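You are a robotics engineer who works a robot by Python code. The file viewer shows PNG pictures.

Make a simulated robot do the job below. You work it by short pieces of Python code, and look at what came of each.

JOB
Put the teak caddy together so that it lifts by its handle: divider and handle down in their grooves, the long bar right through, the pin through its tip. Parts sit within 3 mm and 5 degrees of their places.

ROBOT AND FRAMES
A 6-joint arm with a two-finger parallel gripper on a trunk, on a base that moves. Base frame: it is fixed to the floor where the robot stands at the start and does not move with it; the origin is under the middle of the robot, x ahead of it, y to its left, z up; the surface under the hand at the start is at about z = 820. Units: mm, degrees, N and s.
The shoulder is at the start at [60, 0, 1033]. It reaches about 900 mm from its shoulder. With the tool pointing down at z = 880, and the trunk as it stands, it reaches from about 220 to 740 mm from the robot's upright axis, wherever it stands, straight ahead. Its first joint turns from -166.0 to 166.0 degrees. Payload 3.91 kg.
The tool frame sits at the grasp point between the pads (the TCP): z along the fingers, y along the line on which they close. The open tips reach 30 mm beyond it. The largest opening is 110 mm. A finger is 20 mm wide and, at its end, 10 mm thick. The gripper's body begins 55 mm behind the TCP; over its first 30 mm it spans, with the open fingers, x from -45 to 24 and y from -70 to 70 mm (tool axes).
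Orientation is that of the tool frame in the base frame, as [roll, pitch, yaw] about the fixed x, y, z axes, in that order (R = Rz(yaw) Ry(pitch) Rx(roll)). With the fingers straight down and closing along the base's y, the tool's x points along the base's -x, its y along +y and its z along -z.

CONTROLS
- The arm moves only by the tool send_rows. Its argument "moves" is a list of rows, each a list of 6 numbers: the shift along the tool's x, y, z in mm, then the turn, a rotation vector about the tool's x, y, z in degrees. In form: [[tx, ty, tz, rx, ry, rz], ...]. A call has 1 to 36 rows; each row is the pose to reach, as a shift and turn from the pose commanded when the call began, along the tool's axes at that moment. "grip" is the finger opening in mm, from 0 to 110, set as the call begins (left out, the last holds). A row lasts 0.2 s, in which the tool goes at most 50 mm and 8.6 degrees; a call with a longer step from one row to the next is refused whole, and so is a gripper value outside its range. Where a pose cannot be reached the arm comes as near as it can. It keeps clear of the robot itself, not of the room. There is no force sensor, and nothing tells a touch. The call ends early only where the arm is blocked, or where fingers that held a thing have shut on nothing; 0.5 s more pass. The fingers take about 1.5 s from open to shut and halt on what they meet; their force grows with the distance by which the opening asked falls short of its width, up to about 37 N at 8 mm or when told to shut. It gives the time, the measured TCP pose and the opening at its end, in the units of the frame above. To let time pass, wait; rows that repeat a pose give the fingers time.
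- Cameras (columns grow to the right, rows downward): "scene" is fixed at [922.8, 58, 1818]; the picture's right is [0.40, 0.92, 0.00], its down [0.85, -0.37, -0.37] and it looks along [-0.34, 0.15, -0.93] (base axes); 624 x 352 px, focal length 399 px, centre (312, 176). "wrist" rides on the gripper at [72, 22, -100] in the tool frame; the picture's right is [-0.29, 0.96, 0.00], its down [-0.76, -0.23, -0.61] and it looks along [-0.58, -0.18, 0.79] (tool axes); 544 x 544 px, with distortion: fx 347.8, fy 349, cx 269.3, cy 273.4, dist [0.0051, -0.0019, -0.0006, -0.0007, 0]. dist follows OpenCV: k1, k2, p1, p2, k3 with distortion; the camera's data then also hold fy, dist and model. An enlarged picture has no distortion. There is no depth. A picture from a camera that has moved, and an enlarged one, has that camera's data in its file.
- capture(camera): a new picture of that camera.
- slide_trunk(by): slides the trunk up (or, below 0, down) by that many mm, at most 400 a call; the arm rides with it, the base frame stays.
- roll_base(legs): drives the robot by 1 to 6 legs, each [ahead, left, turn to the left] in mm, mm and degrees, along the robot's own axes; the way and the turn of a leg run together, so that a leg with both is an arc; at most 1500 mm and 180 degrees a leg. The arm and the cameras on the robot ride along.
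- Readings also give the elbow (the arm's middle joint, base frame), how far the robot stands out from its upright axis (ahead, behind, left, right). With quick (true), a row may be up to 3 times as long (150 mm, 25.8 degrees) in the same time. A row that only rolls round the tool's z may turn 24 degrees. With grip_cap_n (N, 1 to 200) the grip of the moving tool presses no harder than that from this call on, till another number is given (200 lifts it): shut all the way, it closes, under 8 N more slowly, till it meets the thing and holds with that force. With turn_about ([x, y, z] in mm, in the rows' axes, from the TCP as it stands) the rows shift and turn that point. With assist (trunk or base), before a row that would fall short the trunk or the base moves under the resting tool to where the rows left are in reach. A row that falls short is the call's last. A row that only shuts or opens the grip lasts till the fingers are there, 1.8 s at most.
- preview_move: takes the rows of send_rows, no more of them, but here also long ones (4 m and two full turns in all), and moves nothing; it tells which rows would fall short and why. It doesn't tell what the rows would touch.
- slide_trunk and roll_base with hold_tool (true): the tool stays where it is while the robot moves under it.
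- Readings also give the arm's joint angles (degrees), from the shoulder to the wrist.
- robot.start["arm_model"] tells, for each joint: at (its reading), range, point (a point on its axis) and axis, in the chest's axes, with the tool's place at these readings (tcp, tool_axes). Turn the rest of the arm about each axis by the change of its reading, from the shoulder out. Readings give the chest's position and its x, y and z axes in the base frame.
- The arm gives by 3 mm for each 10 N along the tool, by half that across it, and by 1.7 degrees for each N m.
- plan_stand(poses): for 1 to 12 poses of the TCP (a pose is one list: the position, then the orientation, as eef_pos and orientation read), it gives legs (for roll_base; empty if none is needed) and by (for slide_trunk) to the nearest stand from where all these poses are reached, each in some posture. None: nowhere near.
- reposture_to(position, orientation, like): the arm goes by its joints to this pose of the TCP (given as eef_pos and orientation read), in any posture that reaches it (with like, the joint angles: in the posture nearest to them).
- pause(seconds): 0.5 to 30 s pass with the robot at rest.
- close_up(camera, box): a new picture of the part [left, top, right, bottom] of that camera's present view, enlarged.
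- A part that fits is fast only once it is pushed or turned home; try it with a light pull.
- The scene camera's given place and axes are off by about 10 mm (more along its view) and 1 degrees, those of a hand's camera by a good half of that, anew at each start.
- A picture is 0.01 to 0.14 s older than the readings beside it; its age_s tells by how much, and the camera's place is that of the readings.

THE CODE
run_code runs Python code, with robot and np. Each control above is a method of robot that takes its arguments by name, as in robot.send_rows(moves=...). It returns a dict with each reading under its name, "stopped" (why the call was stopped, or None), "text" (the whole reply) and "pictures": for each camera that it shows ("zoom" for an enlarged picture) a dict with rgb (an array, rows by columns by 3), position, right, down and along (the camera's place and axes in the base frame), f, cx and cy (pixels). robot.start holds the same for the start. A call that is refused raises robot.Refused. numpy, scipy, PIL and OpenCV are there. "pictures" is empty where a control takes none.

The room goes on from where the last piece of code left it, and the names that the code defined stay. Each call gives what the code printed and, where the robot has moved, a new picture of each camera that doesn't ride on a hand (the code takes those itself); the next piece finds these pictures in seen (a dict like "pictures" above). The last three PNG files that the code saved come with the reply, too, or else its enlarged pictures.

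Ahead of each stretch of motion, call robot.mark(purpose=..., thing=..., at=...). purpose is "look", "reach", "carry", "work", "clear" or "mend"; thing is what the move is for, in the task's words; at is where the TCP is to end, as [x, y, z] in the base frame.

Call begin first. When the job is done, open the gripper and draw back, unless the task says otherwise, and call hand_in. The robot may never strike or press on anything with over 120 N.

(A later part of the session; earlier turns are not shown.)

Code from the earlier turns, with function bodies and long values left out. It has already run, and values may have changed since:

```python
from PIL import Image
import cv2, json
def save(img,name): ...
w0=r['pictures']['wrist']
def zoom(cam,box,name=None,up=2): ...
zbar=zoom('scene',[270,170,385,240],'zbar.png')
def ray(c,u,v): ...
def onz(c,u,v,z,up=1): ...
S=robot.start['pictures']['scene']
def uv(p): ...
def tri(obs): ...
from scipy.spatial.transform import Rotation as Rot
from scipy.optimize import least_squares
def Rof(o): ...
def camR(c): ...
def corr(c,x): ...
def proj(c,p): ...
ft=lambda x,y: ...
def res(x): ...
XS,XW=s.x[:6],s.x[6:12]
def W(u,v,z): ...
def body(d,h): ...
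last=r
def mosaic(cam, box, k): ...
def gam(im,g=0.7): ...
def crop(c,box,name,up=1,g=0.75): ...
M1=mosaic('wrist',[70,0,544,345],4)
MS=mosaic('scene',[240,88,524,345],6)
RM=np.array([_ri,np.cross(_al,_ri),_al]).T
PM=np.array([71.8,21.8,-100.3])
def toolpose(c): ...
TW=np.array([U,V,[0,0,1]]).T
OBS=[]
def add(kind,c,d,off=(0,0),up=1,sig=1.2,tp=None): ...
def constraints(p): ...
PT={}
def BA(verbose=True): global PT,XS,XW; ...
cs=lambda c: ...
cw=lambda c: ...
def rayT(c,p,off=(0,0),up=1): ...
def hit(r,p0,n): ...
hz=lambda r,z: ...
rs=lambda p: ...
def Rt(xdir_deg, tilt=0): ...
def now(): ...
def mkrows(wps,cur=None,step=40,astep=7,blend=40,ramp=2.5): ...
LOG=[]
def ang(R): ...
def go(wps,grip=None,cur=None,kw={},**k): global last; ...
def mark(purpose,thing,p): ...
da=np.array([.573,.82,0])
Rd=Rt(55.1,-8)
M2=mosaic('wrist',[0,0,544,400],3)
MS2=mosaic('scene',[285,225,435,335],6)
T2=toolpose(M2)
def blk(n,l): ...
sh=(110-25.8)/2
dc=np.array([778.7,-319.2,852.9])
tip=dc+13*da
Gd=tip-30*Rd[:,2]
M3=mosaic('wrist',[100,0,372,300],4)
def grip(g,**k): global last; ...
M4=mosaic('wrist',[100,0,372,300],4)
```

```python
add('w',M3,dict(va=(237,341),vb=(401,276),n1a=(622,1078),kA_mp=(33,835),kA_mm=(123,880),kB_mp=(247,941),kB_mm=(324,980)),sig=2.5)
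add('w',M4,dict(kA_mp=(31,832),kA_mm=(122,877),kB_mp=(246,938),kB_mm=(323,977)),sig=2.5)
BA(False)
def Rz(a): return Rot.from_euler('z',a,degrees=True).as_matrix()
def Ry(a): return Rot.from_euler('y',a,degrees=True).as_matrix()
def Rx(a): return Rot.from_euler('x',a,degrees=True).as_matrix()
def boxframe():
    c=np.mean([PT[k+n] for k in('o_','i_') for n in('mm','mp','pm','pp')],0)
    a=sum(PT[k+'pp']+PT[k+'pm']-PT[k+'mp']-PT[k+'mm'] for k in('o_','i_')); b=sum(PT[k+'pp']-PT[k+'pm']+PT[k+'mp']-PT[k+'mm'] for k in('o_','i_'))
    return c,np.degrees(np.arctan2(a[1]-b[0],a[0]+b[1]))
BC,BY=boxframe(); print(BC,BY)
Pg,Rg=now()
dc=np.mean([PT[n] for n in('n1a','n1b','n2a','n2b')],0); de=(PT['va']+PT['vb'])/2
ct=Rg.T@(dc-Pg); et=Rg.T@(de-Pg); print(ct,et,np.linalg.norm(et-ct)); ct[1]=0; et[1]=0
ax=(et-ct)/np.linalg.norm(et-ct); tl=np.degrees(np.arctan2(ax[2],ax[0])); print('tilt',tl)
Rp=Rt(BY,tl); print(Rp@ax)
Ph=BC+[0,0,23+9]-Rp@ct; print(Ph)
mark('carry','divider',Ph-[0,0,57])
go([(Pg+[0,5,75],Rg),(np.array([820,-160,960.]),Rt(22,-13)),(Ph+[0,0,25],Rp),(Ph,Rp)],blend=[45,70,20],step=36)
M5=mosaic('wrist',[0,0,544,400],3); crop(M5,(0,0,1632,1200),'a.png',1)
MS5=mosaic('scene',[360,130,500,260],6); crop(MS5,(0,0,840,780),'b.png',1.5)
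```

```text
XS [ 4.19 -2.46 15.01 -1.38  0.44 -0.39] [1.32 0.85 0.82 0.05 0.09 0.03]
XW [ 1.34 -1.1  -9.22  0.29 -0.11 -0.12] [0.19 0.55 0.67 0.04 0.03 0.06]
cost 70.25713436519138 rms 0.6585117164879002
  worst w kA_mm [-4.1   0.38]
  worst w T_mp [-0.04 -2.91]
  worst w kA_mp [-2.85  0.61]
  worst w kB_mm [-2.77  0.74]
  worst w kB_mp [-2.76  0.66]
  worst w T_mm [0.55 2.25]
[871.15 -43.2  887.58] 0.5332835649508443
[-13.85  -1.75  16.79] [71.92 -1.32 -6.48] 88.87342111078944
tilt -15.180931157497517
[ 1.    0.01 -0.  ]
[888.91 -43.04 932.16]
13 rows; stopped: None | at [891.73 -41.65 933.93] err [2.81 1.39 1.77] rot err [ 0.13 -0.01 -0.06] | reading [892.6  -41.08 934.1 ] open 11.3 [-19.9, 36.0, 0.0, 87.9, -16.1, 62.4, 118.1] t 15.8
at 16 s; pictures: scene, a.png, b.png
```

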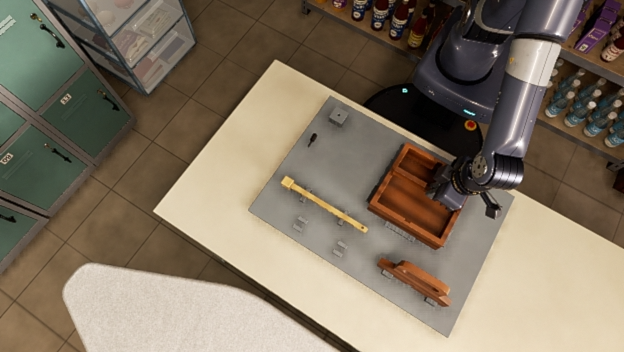

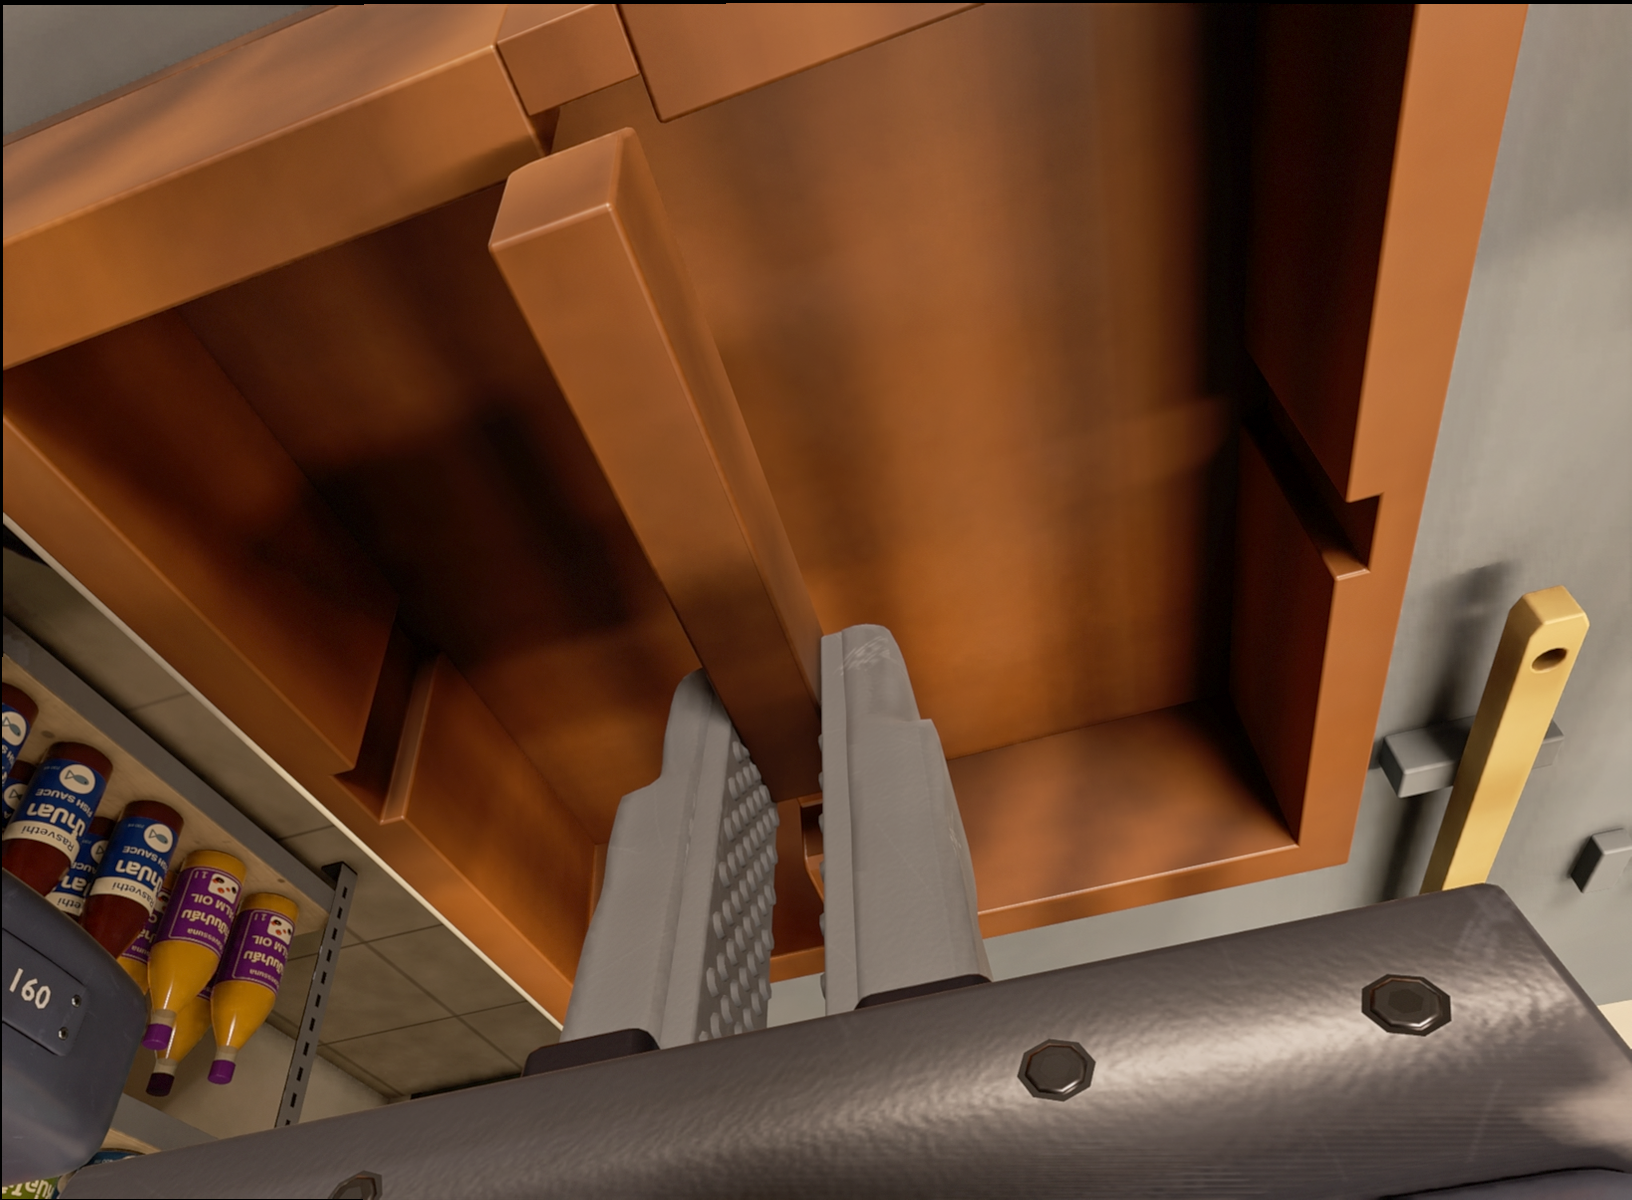

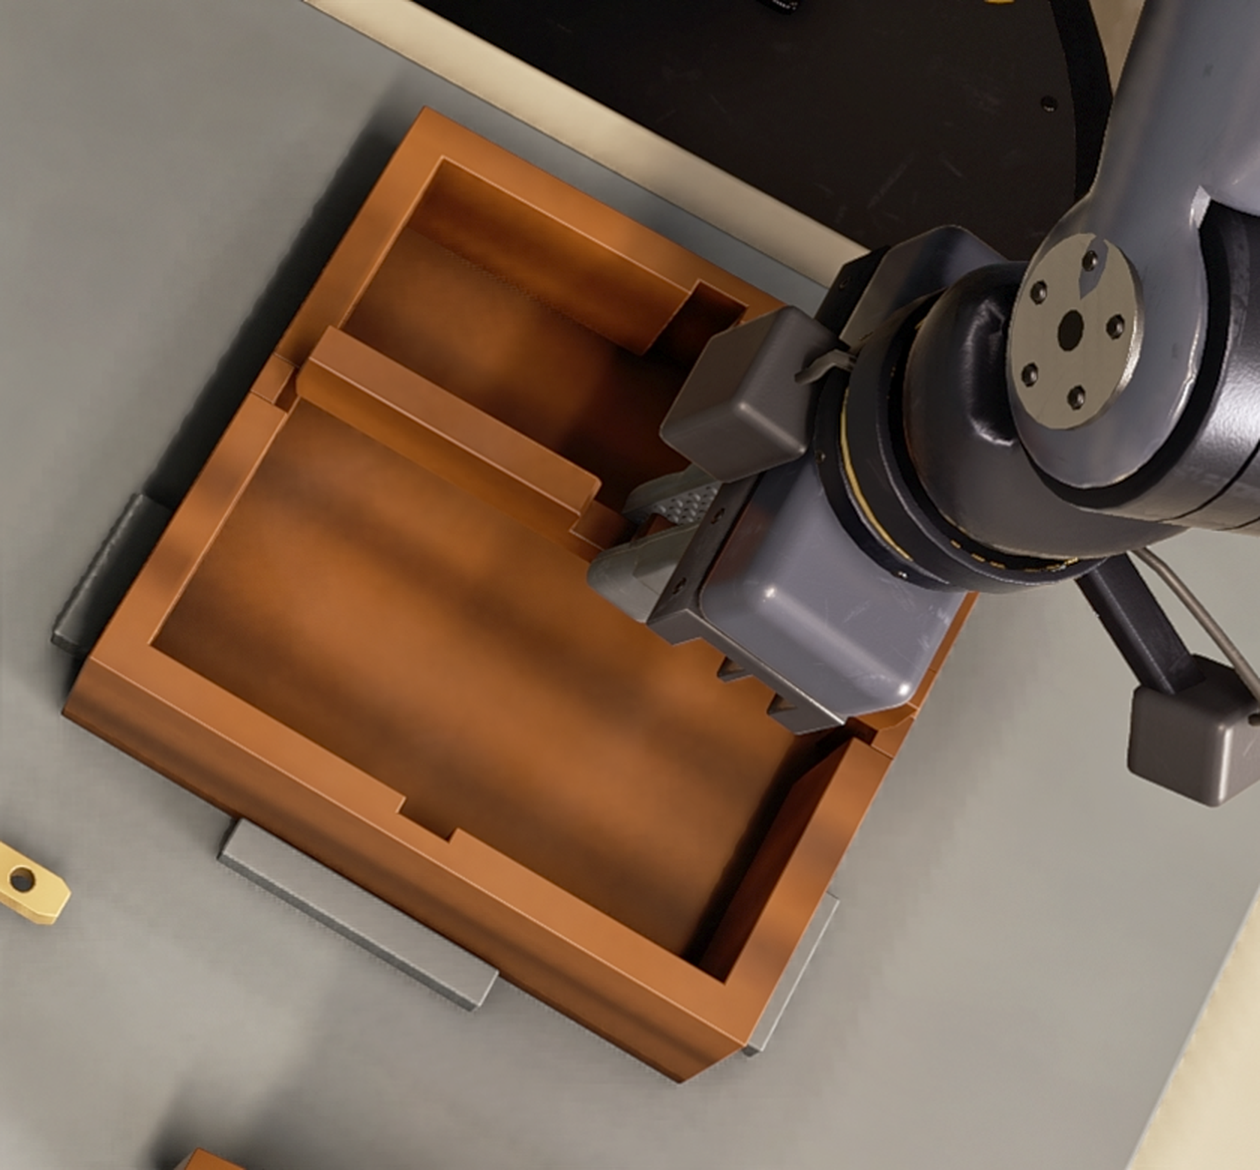

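```python
from PIL import ImageDraw
def sheet(c,d,name,h=24,up=5,cols=6,g=0.7):
    n=len(d); S_=2*h*up; im=Image.new('RGB',(S_*min(cols,n),S_*((n+cols-1)//cols))); src=gam(c['rgb'],g)
    for i,(k,p) in enumerate(d.items()):
        M=np.array([[up,0,S_/2-.5-up*(p[0]-.5)],[0,up,S_/2-.5-up*(p[1]-.5)]],float)
        t=cv2.warpAffine(src,M,(S_,S_),flags=cv2.INTER_CUBIC).astype(float); lo,hi=t.min(),t.max(); t=((t-lo)/(hi-lo+1)*255).astype(np.uint8)
        t=Image.fromarray(t); D=ImageDraw.Draw(t); m=S_//2
        for a,b in (((m-14,m),(m-4,m)),((m+4,m),(m+14,m)),((m,m-14),(m,m-4)),((m,m+4),(m,m+14))): D.line([a,b],fill=(0,255,255))
        D.text((4,4),k,fill=(0,255,0)); im.paste(t,(S_*(i%cols),S_*(i//cols)))
    im.save(name)
c5=dict(dp_bp=(529,116),dp_bm=(639,73),dp_im=(661,122),hm_ip=(1347,501),hm_bp=(1381,493),hm_bm=(1369,571),hm_im=(1336,579),i_mm=(1298,845),o_mm=(1347,862),hp_ip=(356,768),hp_bp=(333,774),hp_bm=(382,823),hp_im=(403,818),barhole=(1549,659),
  A=(489,247),B=(610,205),C=(634,130),D=(509,175))
sheet(M5,c5,'a.png')
s5={k:np.array(p)/1.5 for k,p in dict(fa=(330,325),fb=(309,358),fc=(296,385),fd=(302,398),na=(601,480),nb=(581,514),nbb=(570,530),e=(912,722),s3=(718,515),s4=(680,585),s1=(845,282)).items()}
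sheet(MS5,s5,'b.png',h=15,up=8)
print(last['text'])
```

```text
clock: 15.8
eef_pos: [767.0, 458.4, 934.1]
orientation: [-179.8, 15.3, 34.0]
opening: 11.3
joint angles: [-19.9, 36.0, 0.0, 87.9, -16.1, 62.4, 118.1]
elbow: [599.7, 642.8, 1341.8]
joints allow a turn about the tool's z of: [50.0, -290.0]
trunk travel left (down, up): [-473.0, 117.0]
robot x, y, heading: [418.4, 802.8, -56.3]
stands out: [541.0, 296.0, 296.0, 296.0]
chest position: [414.1, 805.5, 1032.2]
chest axes: [[0.5569, -0.8306, -0.0008], [0.8306, 0.5569, -0.0008], [0.0011, -0.0002, 1.0]]
at 16 s; pictures: a.png, b.png
```

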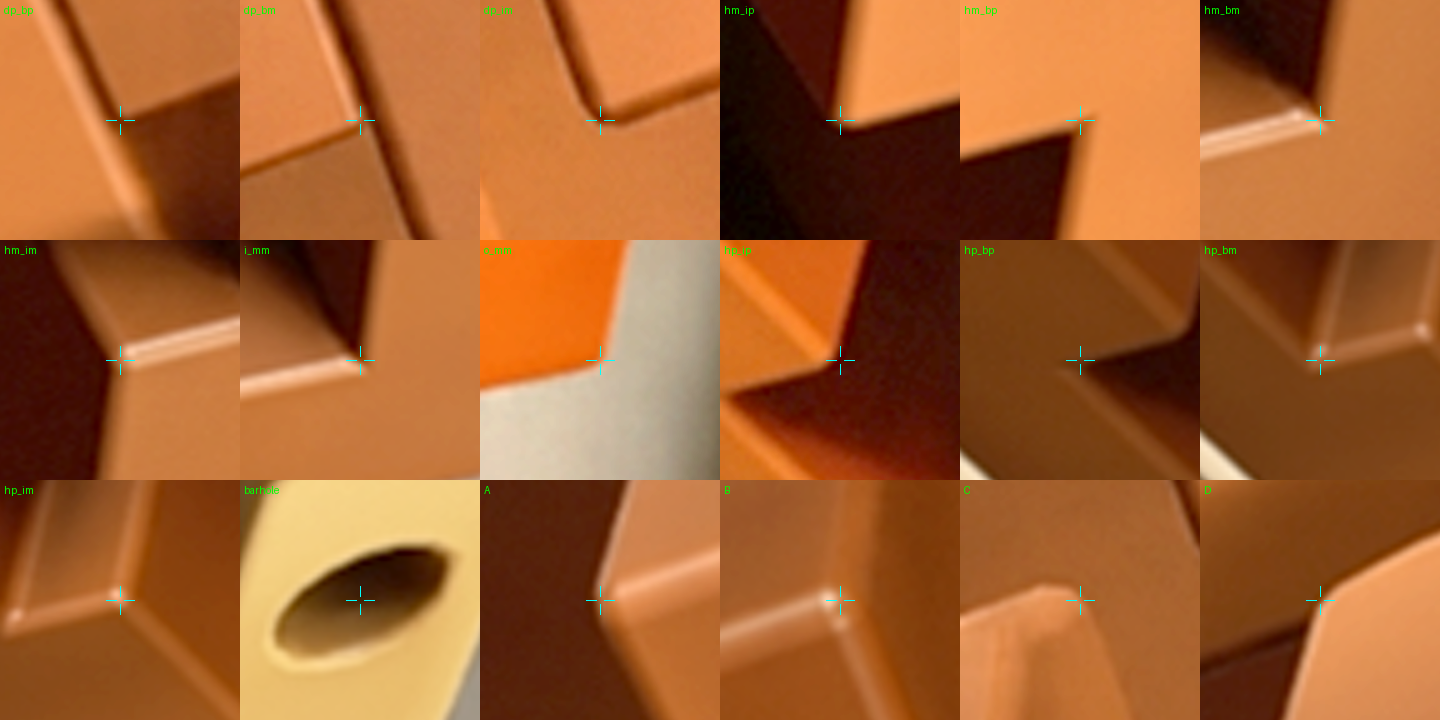

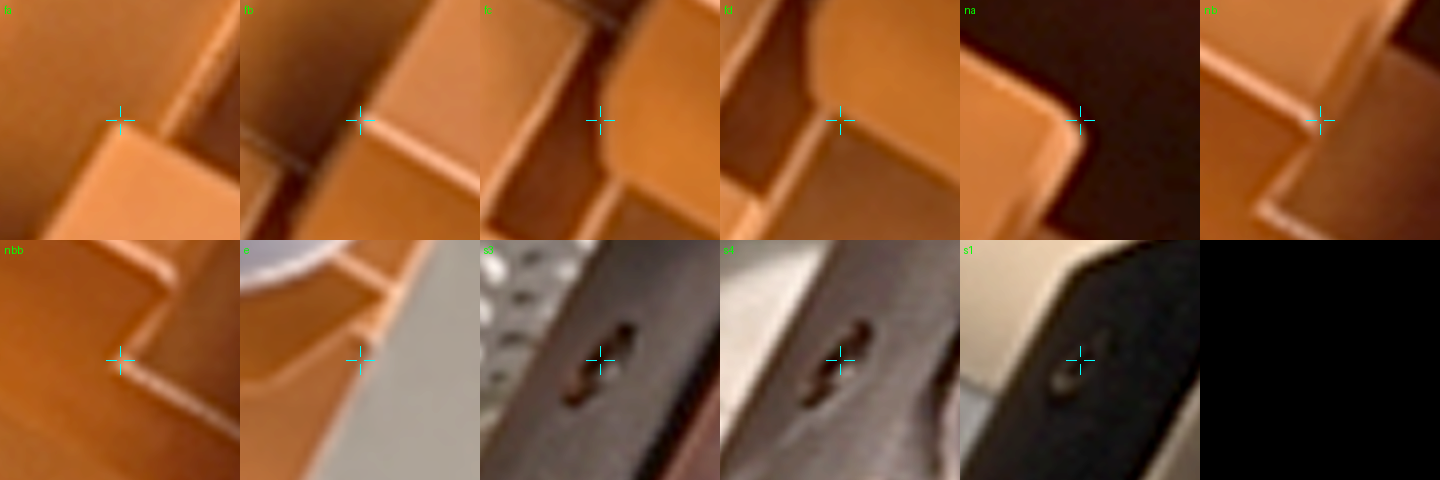

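```python
T5=toolpose(M5)
add('w',M5,{k:p for k,p in c5.items() if len(k)>1},sig=1.5)
add('s',MS5,dict(T_s3=(718,515),T_s4=(680,585),T_s1=(845,282)),up=1.5,tp=T5,sig=1.3)
VIEW={}
def addview(name,c,rd):
    P,R=toolpose(c); P2,R2=np.array(rd['eef_pos']),Rof(rd['orientation'])
    VIEW[name]=dict(P=TW.T@(P*.55+P2*.45),R=TW.T@Rot.from_matrix([R,R2]).mean([.6,.4]).as_matrix(),x=np.zeros(6),Pc=P,Rc=R)
addview('v0',w0,robot.start); addview('v1',M1,M1['rd']); addview('v2',M2,LOG[0][0]); addview('v3',M3,LOG[1][0]); addview('v4',M4,LOG[2][0]); addview('v5',M5,LOG[3][0])
O2=[]
for k,c,n,px,sg,tp in OBS:
    v=None;ys=0
    if k=='w' or tp is not None:
        ref=toolpose(c)[0] if k=='w' else tp[0]
        v=min(VIEW,key=lambda q:np.linalg.norm(VIEW[q]['Pc']-ref))
        if tp is not None: ys=float((tp[0]-VIEW[v]['Pc'])@tp[1][:,1])
    if n in('r1','r2'): sg=sg*1.5
    O2.append(dict(k=k,K=(c['f'],c['cx'],c['cy']),n=n,px=px,sg=sg,v=v,ys=ys))
def add2(k,c,v,d,off=(0,0),up=1,sig=1.5,ys=0):
    for n,p in d.items(): O2.append(dict(k=k,K=(c['f'],c['cx'],c['cy']),n=n,px=np.array(p)/up+np.array(off)+.5/up,sg=sig,v=v,ys=ys))
rv=lambda a:Rot.from_rotvec(np.radians(a)).as_matrix()
PS0,RS0=TW.T@np.array(S['position']),TW.T@camR(S)
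def vpose(v,x=None):
    q=VIEW[v]; x=q['x'] if x is None else x; return q['P']+x[:3],rv(x[3:])@q['R']
def scam(xs=None):
    xs=XS if xs is None else xs; return PS0+RS0@xs[:3],RS0@rv(xs[3:])
def wcam(T,xw=None):
    xw=XW if xw is None else xw; return T[0]+T[1]@(PM+RM@xw[:3]),T[1]@RM@rv(xw[3:])
def KK(c): return (c['f'],c['cx'],c['cy']) if isinstance(c,dict) else c
def pj(C,K,p):
    K=KK(K); q=(np.asarray(p,float)-C[0])@C[1]; return q[...,:2]/q[...,2:]*K[0]+np.array(K[1:])
def ry(C,K,px,off=(0,0),up=1):
    K=KK(K); px=np.array(px,float)/up+np.array(off); d=C[1]@np.r_[(px-K[1:])/K[0],1]; return C[0],d/np.linalg.norm(d)
def BA2(show=()):
    global XS,XW,PT
    names=sorted({o['n'] for o in O2}); idx={n:i for i,n in enumerate(names)}; vs=list(VIEW); nv=len(vs); b=12+6*nv
    for n in names:
        if n not in PT: PT[n]=tri([ry(scam() if o['k']=='s' else wcam(vpose(o['v'])),o['K'],o['px']) for o in O2 if o['n']==n])[0]
    pi=np.array([idx[o['n']] for o in O2]); vi=np.array([vs.index(o['v']) if o['v'] else 0 for o in O2]); ci=np.array([vs.index(o['v']) if o['k']=='w' else nv for o in O2])
    tl_=np.array([o['n'][:2]=='T_' for o in O2]); ys=np.array([[0,o['ys'],0] for o in O2]); K=np.array([o['K'] for o in O2]); px=np.array([o['px'] for o in O2]); sg=np.array([o['sg'] for o in O2])
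    def res(x,split=False):
        Pn=x[b:].reshape(-1,3); xv=x[12:b].reshape(-1,6); Ts=[vpose(v,xv[i]) for i,v in enumerate(vs)]
        m=wcam((np.zeros(3),np.eye(3)),x[6:12]); Cs=[(T[0]+T[1]@m[0],T[1]@m[1]) for T in Ts]+[scam(x[:6])]
        Q=Pn[pi]; Qt=np.einsum('nij,nj->ni',np.array([T[1] for T in Ts])[vi],Q+ys)+np.array([T[0] for T in Ts])[vi]; Q=np.where(tl_[:,None],Qt,Q)
        q=np.einsum('ni,nij->nj',Q-np.array([C[0] for C in Cs])[ci],np.array([C[1] for C in Cs])[ci])
        out=(q[:,:2]/q[:,2:]*K[:,:1]+K[:,1:]-px)/sg[:,None]
        if split: return out
        return np.r_[out.ravel(),constraints({n:Pn[idx[n]] for n in names}),x[:6]/[10,10,20,1,1,1],x[6:12]/[5,5,8,.6,.6,.6],(xv/[.55,.55,.55,.06,.06,.06]).ravel()]
    s=least_squares(res,np.r_[XS,XW,np.concatenate([VIEW[v]['x'] for v in vs]),np.concatenate([PT[n] for n in names])],loss='soft_l1',f_scale=2,x_scale='jac')
    XS,XW=s.x[:6],s.x[6:12]; PT={n:s.x[b+3*i:b+3+3*i] for n,i in idx.items()}
    for i,v in enumerate(vs): VIEW[v]['x']=s.x[12+6*i:18+6*i]
    sd=np.sqrt(np.diag(np.linalg.pinv(s.jac.T@s.jac))); e=res(s.x,True)
    print('XS',XS,sd[:6]);print('XW',XW,sd[6:12]);print('cost',round(s.cost,1),'rms',np.sqrt((e**2).mean()).round(2))
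    for v in vs[-6:]: print(v,VIEW[v]['x'],vpose(v)[0])
    print('worst',[(O2[j]['k'],O2[j]['v'],O2[j]['n'],e[j]) for j in np.argsort(-np.linalg.norm(e,axis=1))[:5]])
    for n in names:
        if any(n.startswith(q) for q in show): print(n,PT[n],sd[b+3*idx[n]:b+3+3*idx[n]])
BA2(('m_','bar','v','n','T_'))
BC,BY=boxframe(); print(BC,BY); inbox=lambda p:Rz(-BY)@(np.array(p)-BC)
for n in PT:
    if n[:3] in('dp_','dm_','hp_','hm_') or n[:2] in('o_','i_'): print(n,inbox(PT[n]))
```

```text
XS [ 4.31  1.15 15.8  -1.17  0.49 -0.38] [1.24 1.15 1.1  0.07 0.08 0.06]
XW [ 1.76 -1.68 -9.19  0.19 -0.22 -0.18] [0.25 0.51 0.68 0.08 0.07 0.07]
cost 40.6 rms 0.44
v0 [-0.12 -0.27  0.39 -0.01 -0.03 -0.  ] [ 306.94 -252.66 1189.22]
v1 [-0.11  0.02 -0.36  0.03 -0.02 -0.02] [ 750.09   47.53 1189.2 ]
v2 [-0.06  0.2  -0.01  0.01  0.02 -0.  ] [ 787.13 -302.15  932.16]
v3 [ 0.2  -0.    0.15 -0.    0.01 -0.  ] [ 789.76 -305.45  868.19]
v4 [-0.05  0.32  0.03  0.    0.   -0.  ] [ 788.74 -305.55  867.86]
v5 [ 0.13 -0.27 -0.19 -0.01 -0.02  0.01] [892.25 -41.66 933.81]
worst [('w', 'v0', 'T_mp', array([-0.25, -2.46])), ('w', 'v2', 'T_mm', array([0.31, 2.43])), ('w', 'v1', 'sb_pm', array([ 0.75, -1.4 ])), ('s', None, 'vb', array([-0.64,  1.16])), ('s', None, 'o_pp', array([ 1.03, -0.75]))]
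T_mm [ -9.67 -55.83  29.92] [0.2  0.19 0.69]
T_mp [-9.89 55.82 29.76] [0.22 0.2  0.69]
T_pm [  9.81 -55.84  29.83] [0.21 0.2  0.69]
T_pp [ 9.79 55.79 29.85] [0.21 0.19 0.69]
T_s1 [-22.92 -45.89 -63.7 ] [0.47 0.19 1.  ]
T_s2 [-22.8  -25.23 -63.55] [0.53 0.19 1.05]
T_s3 [-22.82  25.21 -63.53] [0.52 0.19 1.04]
T_s4 [-22.89  45.93 -63.71] [0.47 0.18 1.  ]
barhole [ 791.11 -193.25  855.36] [0.4  0.35 0.91]
m_mm [ 525.65 -305.02  831.7 ] [0.82 0.66 0.97]
m_pm [1082.77 -299.85  831.92] [0.64 0.63 1.  ]
n1a [ 779.31 -308.26  854.83] [0.47 0.42 0.98]
n1b [ 788.83 -314.72  854.2 ] [0.48 0.48 1.1 ]
n2a [ 769.9  -322.05  851.35] [0.49 0.46 1.09]
n2b [ 779.03 -328.57  850.17] [0.49 0.48 1.09]
va [ 825.27 -243.07  864.51] [0.41 0.34 1.1 ]
vb [ 834.45 -249.65  862.79] [0.39 0.34 1.18]
[871.81 -42.58 887.29] 0.5253846270457756
dm_bm [-89.87  -6.48   0.  ]
dm_bp [-89.83   6.27   0.  ]
dm_im [-85.3   -6.76   0.  ]
dm_ip [-85.53   6.37   0.01]
dp_bm [90.09 -6.23 -0.01]
dp_bp [90.03  6.36 -0.01]
dp_im [85.3  -6.58 -0.03]
dp_ip [85.46  6.44 -0.02]
hm_bm [ -7.8  -90.16   0.03]
hm_bp [  7.59 -89.99   0.01]
hm_im [ -7.81 -85.17  -0.  ]
hm_ip [  7.69 -85.17  -0.01]
hp_bm [-7.71 90.1  -0.01]
hp_bp [ 7.73 89.92  0.01]
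hp_im [-7.84 85.32  0.01]
hp_ip [ 7.69 85.12 -0.  ]
i_mm [-84.98 -84.95   0.02]
i_mp [-85.11  84.96   0.  ]
i_pm [ 85.25 -85.08   0.04]
i_pp [85.11 84.91 -0.  ]
o_mm [-96.74 -96.46  -0.02]
o_mp [-96.71  96.6   -0.02]
o_pm [ 96.61 -96.5    0.03]
o_pp [96.57 96.53 -0.04]
at 16 s; pictures: none, as the robot has not moved
```

```python
Tn=vpose('v5'); Cw=wcam(Tn); Cs=scam()
def linres(C,K,a,b,px):
    pa,pb=pj(C,K,a),pj(C,K,b); d=(pb-pa)/np.linalg.norm(pb-pa); q=np.array(px)-pa; return d[0]*q[1]-d[1]*q[0]
def fitdiv(x):
    c=BC+Rz(BY)@x[:3]; R=Rz(BY)@rv(x[3:6]); L,t,h1,h,nw=x[6:11]; X=lambda *p:c+R@np.array(p); r=[]
    for p,q in ((X(L,t,0),(487.5,248)),(X(L,-t,0),(610,205.5)),(X(L,-t,-h1),(634,129)),(X(L,t,-h1),(509,175))): r+=list((pj(Cw,M5,p)-q)/2)
    r+=[linres(Cw,M5,X(L,-t,0),X(0,-t,0),(819,706))/2,linres(Cw,M5,X(L,t,0),X(0,t,0),(702,668))/2,linres(Cw,M5,X(L,-t,-h),X(0,-t,-h),(822,630))/2]
    for p,q in ((X(-L,t,0),(330,324.5)),(X(-L,-t,0),(308.5,358)),(X(-nw,t,0),(601,480)),(X(-nw,-t,0),(581,514))): r+=list((pj(Cs,MS5,p)-np.array(q)/1.5)/.8)
    r+=[linres(Cs,MS5,X(L,-t,-h),X(0,-t,-h),np.array(q)/1.5)/.8 for q in ((302,397.5),(588,562))]
    r+=[(Tn[1].T@(c-Tn[0]))[1]/.4,(R[:,0]@Tn[1][:,1])/.003,(R[:,2]@Tn[1][:,1])/.005,(L-88.8)/.5,(t-5.65)/.15]
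    return np.array(r)
s=least_squares(fitdiv,[0,0,32,0,0,0,88.8,5.65,19,24,8.3]); print(s.x,np.sqrt(np.diag(np.linalg.inv(s.jac.T@s.jac))),s.fun)
xd=s.x; cD=BC+Rz(BY)@xd[:3]; RD=Rz(BY)@rv(xd[3:6]); print('in tool',Tn[1].T@(cD-Tn[0]))
# floor of the box
print(inbox(hit(ry(Cw,M5,(1228,697)),BC+Rz(BY)@[-85.1,0,0],Rz(BY)[:,0])),inbox(hit(ry(Cw,M5,(441,653)),BC+Rz(BY)@[0,85.1,0],Rz(BY)[:,1])),inbox(hit(ry(Cw,M5,(948,759)),BC+Rz(BY)@[-85.1,0,0],Rz(BY)[:,0])))
```

```text
[ 1.54  0.79 33.3  -0.26  0.52 -0.04 88.99  5.92 16.91 23.53  8.25] [0.21 0.27 0.77 0.26 0.4  0.14 0.19 0.08 0.61 0.69 0.33] [ 0.51  0.94  2.36 -0.47 -4.91  0.81  0.97 -1.09  0.58  0.93  0.87  0.
 -0.74  0.37  0.33  0.26 -1.02  0.    0.56 -0.36 -0.02 -0.04 -0.07 -1.41
  0.39  1.82]
in tool [-14.77  -0.02  17.71]
[-85.1  -84.14 -45.94] [ -7.83  85.1  -46.11] [-85.1  -14.18 -47.75]
at 16 s; pictures: none, as the robot has not moved
```

```python
EST=vpose('v5')
def meas():
    P,R=now(); P2,R2=TW.T@np.array(last['eef_pos']),TW.T@Rof(last['orientation'])
    return .55*P+.45*P2,Rot.from_matrix([R,R2]).mean([.6,.4]).as_matrix()
def go(wps,grip=None,kw={},**k):
    global last,EST
    rows=mkrows(wps,EST,**k); a=dict(moves=rows,**kw)
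    if grip is not None: a['grip']=grip
    last=robot.send_rows(**a); P,R=meas(); EST=(np.array(wps[-1][0],float),wps[-1][1]); LOG.append((last,P,R,EST))
    print(len(rows),'rows; stopped:',last['stopped'],'| at',P,'err',P-EST[0],'rot err',ang(R@EST[1].T),'open',last['opening'],last['joint angles'],'t',last['clock'])
def grip(g,**k):
    global last
    last=robot.send_rows(moves=[[0]*6],grip=g,**k); P,R=meas(); LOG.append((last,P,R,EST)); print('grip',last['opening'],last['stopped'],P,'err',P-EST[0])
dt=Tn[1].T@(cD-Tn[0])
Rp=Rt(BY,-15.2); print(ang(Tn[1]@Rp.T)); Rp=Rz(BY)@Ry(-.25)@Rz(-BY)@Rp
Pat=lambda h:BC+[0,0,h]-Rp@dt
mark('carry','divider',Pat(-22.5))
go([(Pat(28),Rp),(Pat(18.5),Rp)],step=8,blend=3,ramp=1.5)
M6=mosaic('wrist',[0,0,544,400],3); crop(M6,(0,0,1632,1200),'a.png',1); addview('v6',M6,last)
MS6=mosaic('scene',[360,130,500,260],6); crop(MS6,(0,0,840,780),'b.png',1.5)
```

```text
[ 0.15  0.01 -0.06]
3 rows; stopped: None | at [890.66 -42.22 919.25] err [0.01 0.2  0.16] rot err [0.13 0.29 0.04] open 11.3 [-19.6, 37.4, 0.0, 88.7, -16.5, 60.2, 118.5] t 16.7
at 17 s; pictures: scene, a.png, b.png
```

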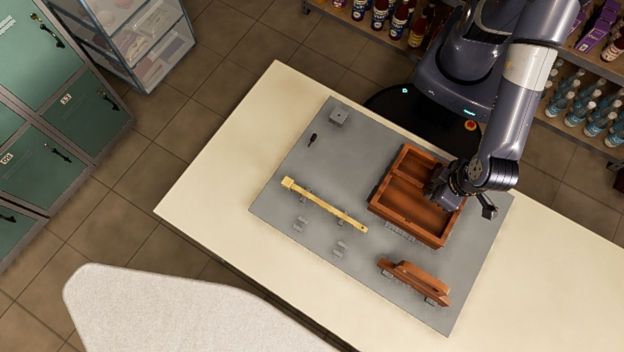

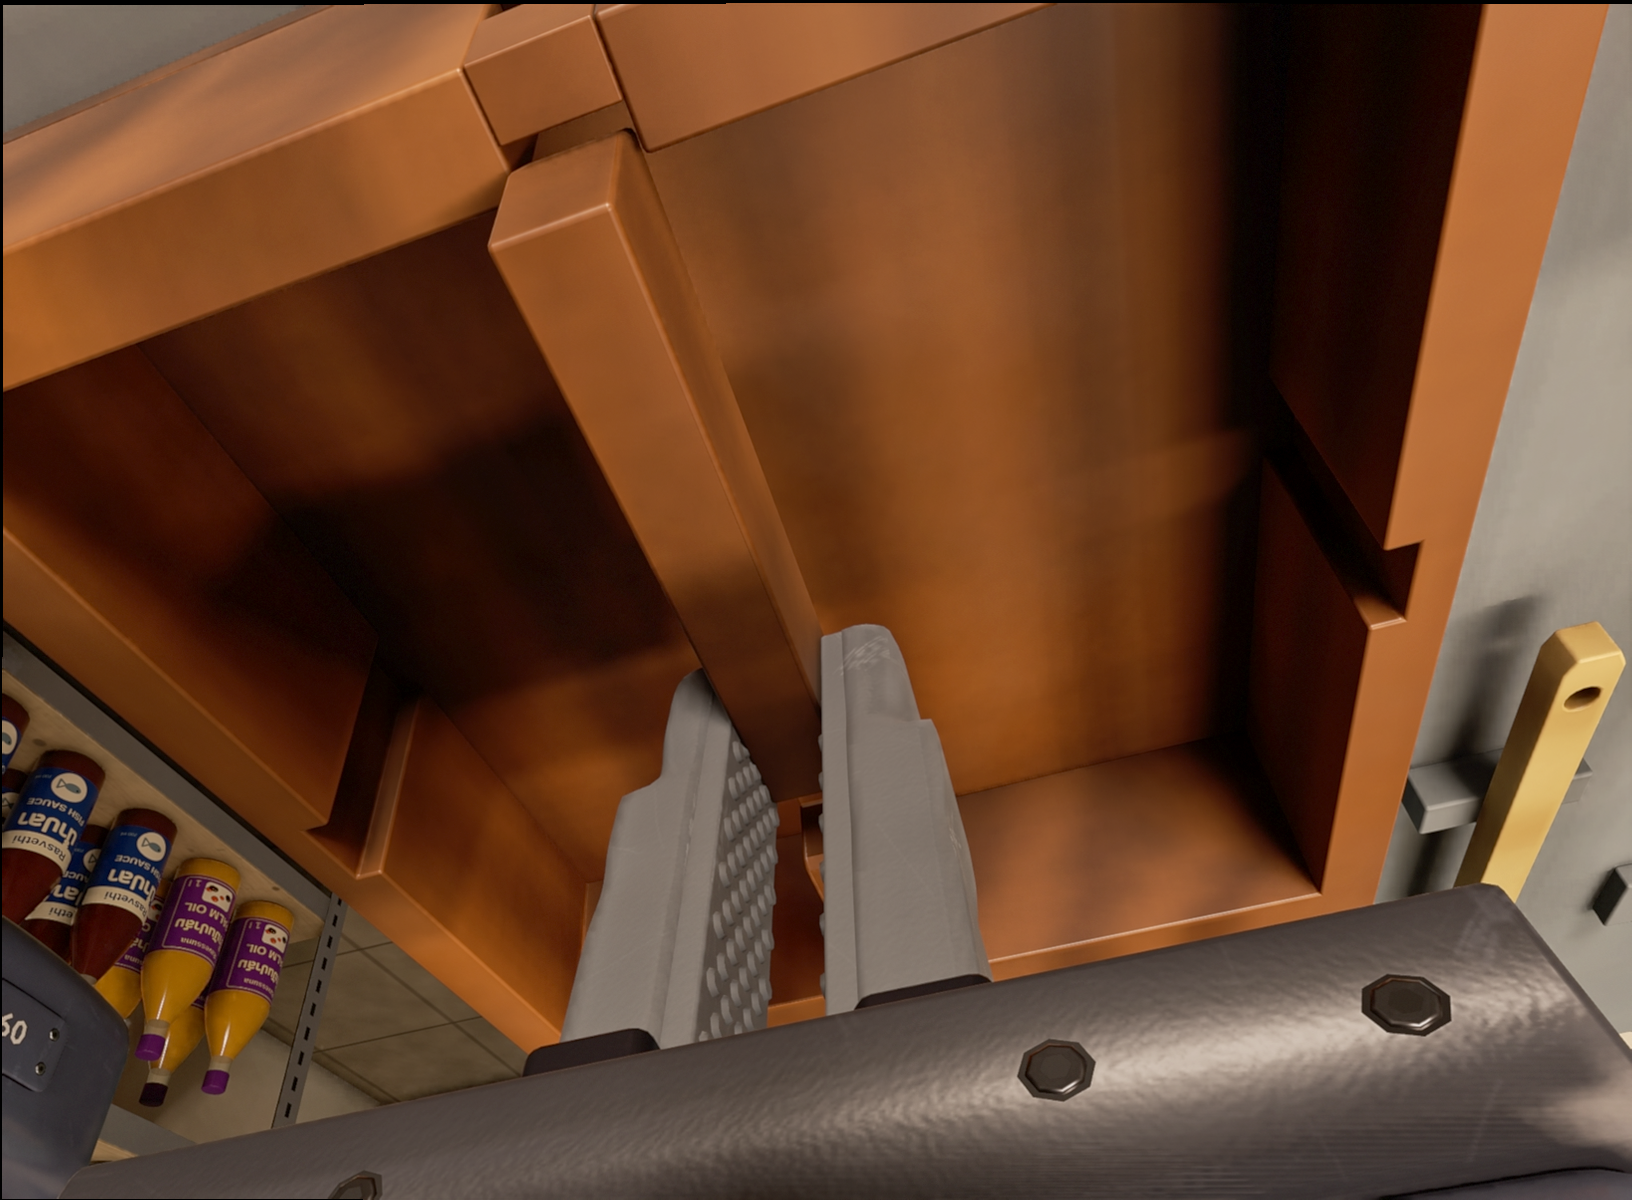

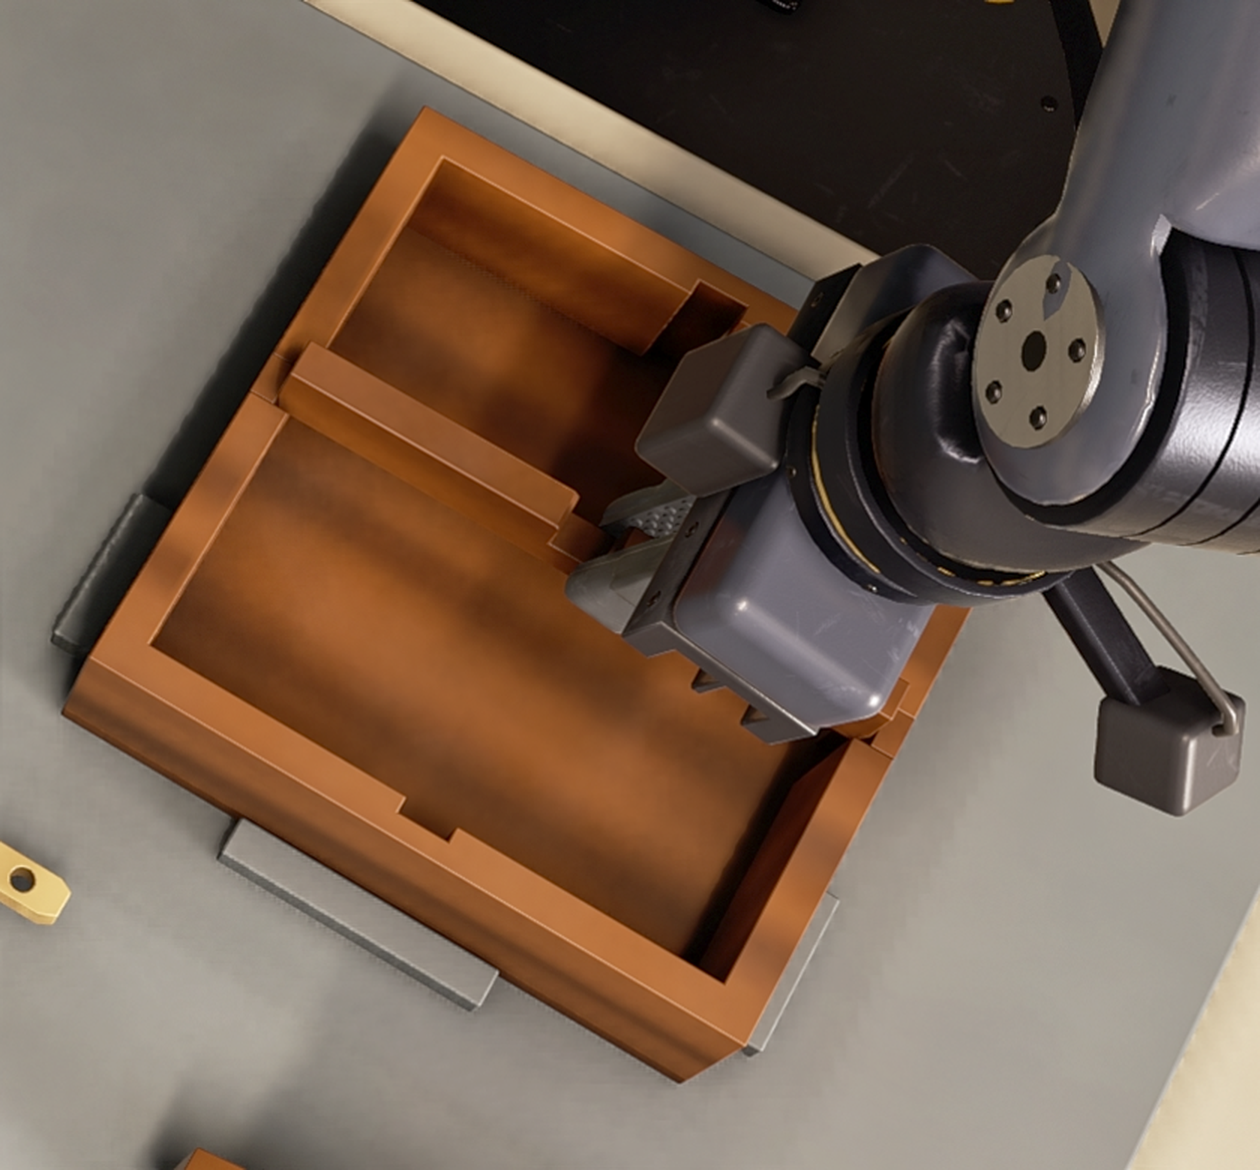

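```python
def pnp(c,d,T0,sig=1.5,off=(0,0),up=1,pts=None):
    Q=np.array([(pts or PT)[n] if n in (pts or PT) else PT[n] for n in d]); px=np.array(list(d.values()))/up+np.array(off)+.5/up
    f=lambda x:np.r_[((pj(wcam((T0[0]+x[:3],rv(x[3:])@T0[1])),c,Q)-px)/sig).ravel(),x/[.7,.7,.7,.06,.06,.06]]
    s=least_squares(f,np.zeros(6),loss='soft_l1',f_scale=2); print('pnp',s.x,'rms',np.sqrt((s.fun[:-6]**2).mean()).round(2))
    return T0[0]+s.x[:3],rv(s.x[3:])@T0[1]
c6=dict(dp_bp=(500,146),dp_bm=(624,99),dp_im=(647,153),hm_ip=(1384,550),hm_bp=(1422,542),hm_bm=(1406,619),hm_im=(1369,628),i_mm=(1320,894),hp_ip=(328,824),hp_bp=(302,831),hp_bm=(359,877),hp_im=(381,872),barhole=(1582,698))
add2('w',M6,'v6',c6); T6=pnp(M6,c6,vpose('v6')); e=inbox(T6[0]+T6[1]@dt); print(e)
EST=(T6[0],EST[1])
go([(Pat(12),Rp),(Pat(-23.0),Rp)],step=10,blend=3,ramp=2)
M7=mosaic('wrist',[0,0,544,400],3); crop(M7,(0,0,1632,1200),'a.png',1); addview('v7',M7,last)
MS7=mosaic('scene',[360,130,500,260],6); crop(MS7,(0,0,840,780),'b.png',1.5)
```

```text
pnp [-0.64  0.2   0.31 -0.04  0.01  0.  ] rms 0.59
[-0.7   0.42 19.07]
6 rows; stopped: None | at [891.32 -41.81 876.99] err [ 0.66  0.61 -0.6 ] rot err [ 0.16  0.3  -0.01] open 11.3 [-19.7, 42.2, 0.0, 89.7, -17.6, 54.7, 120.5] t 18.4
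at 18 s; pictures: scene, a.png, b.png
```

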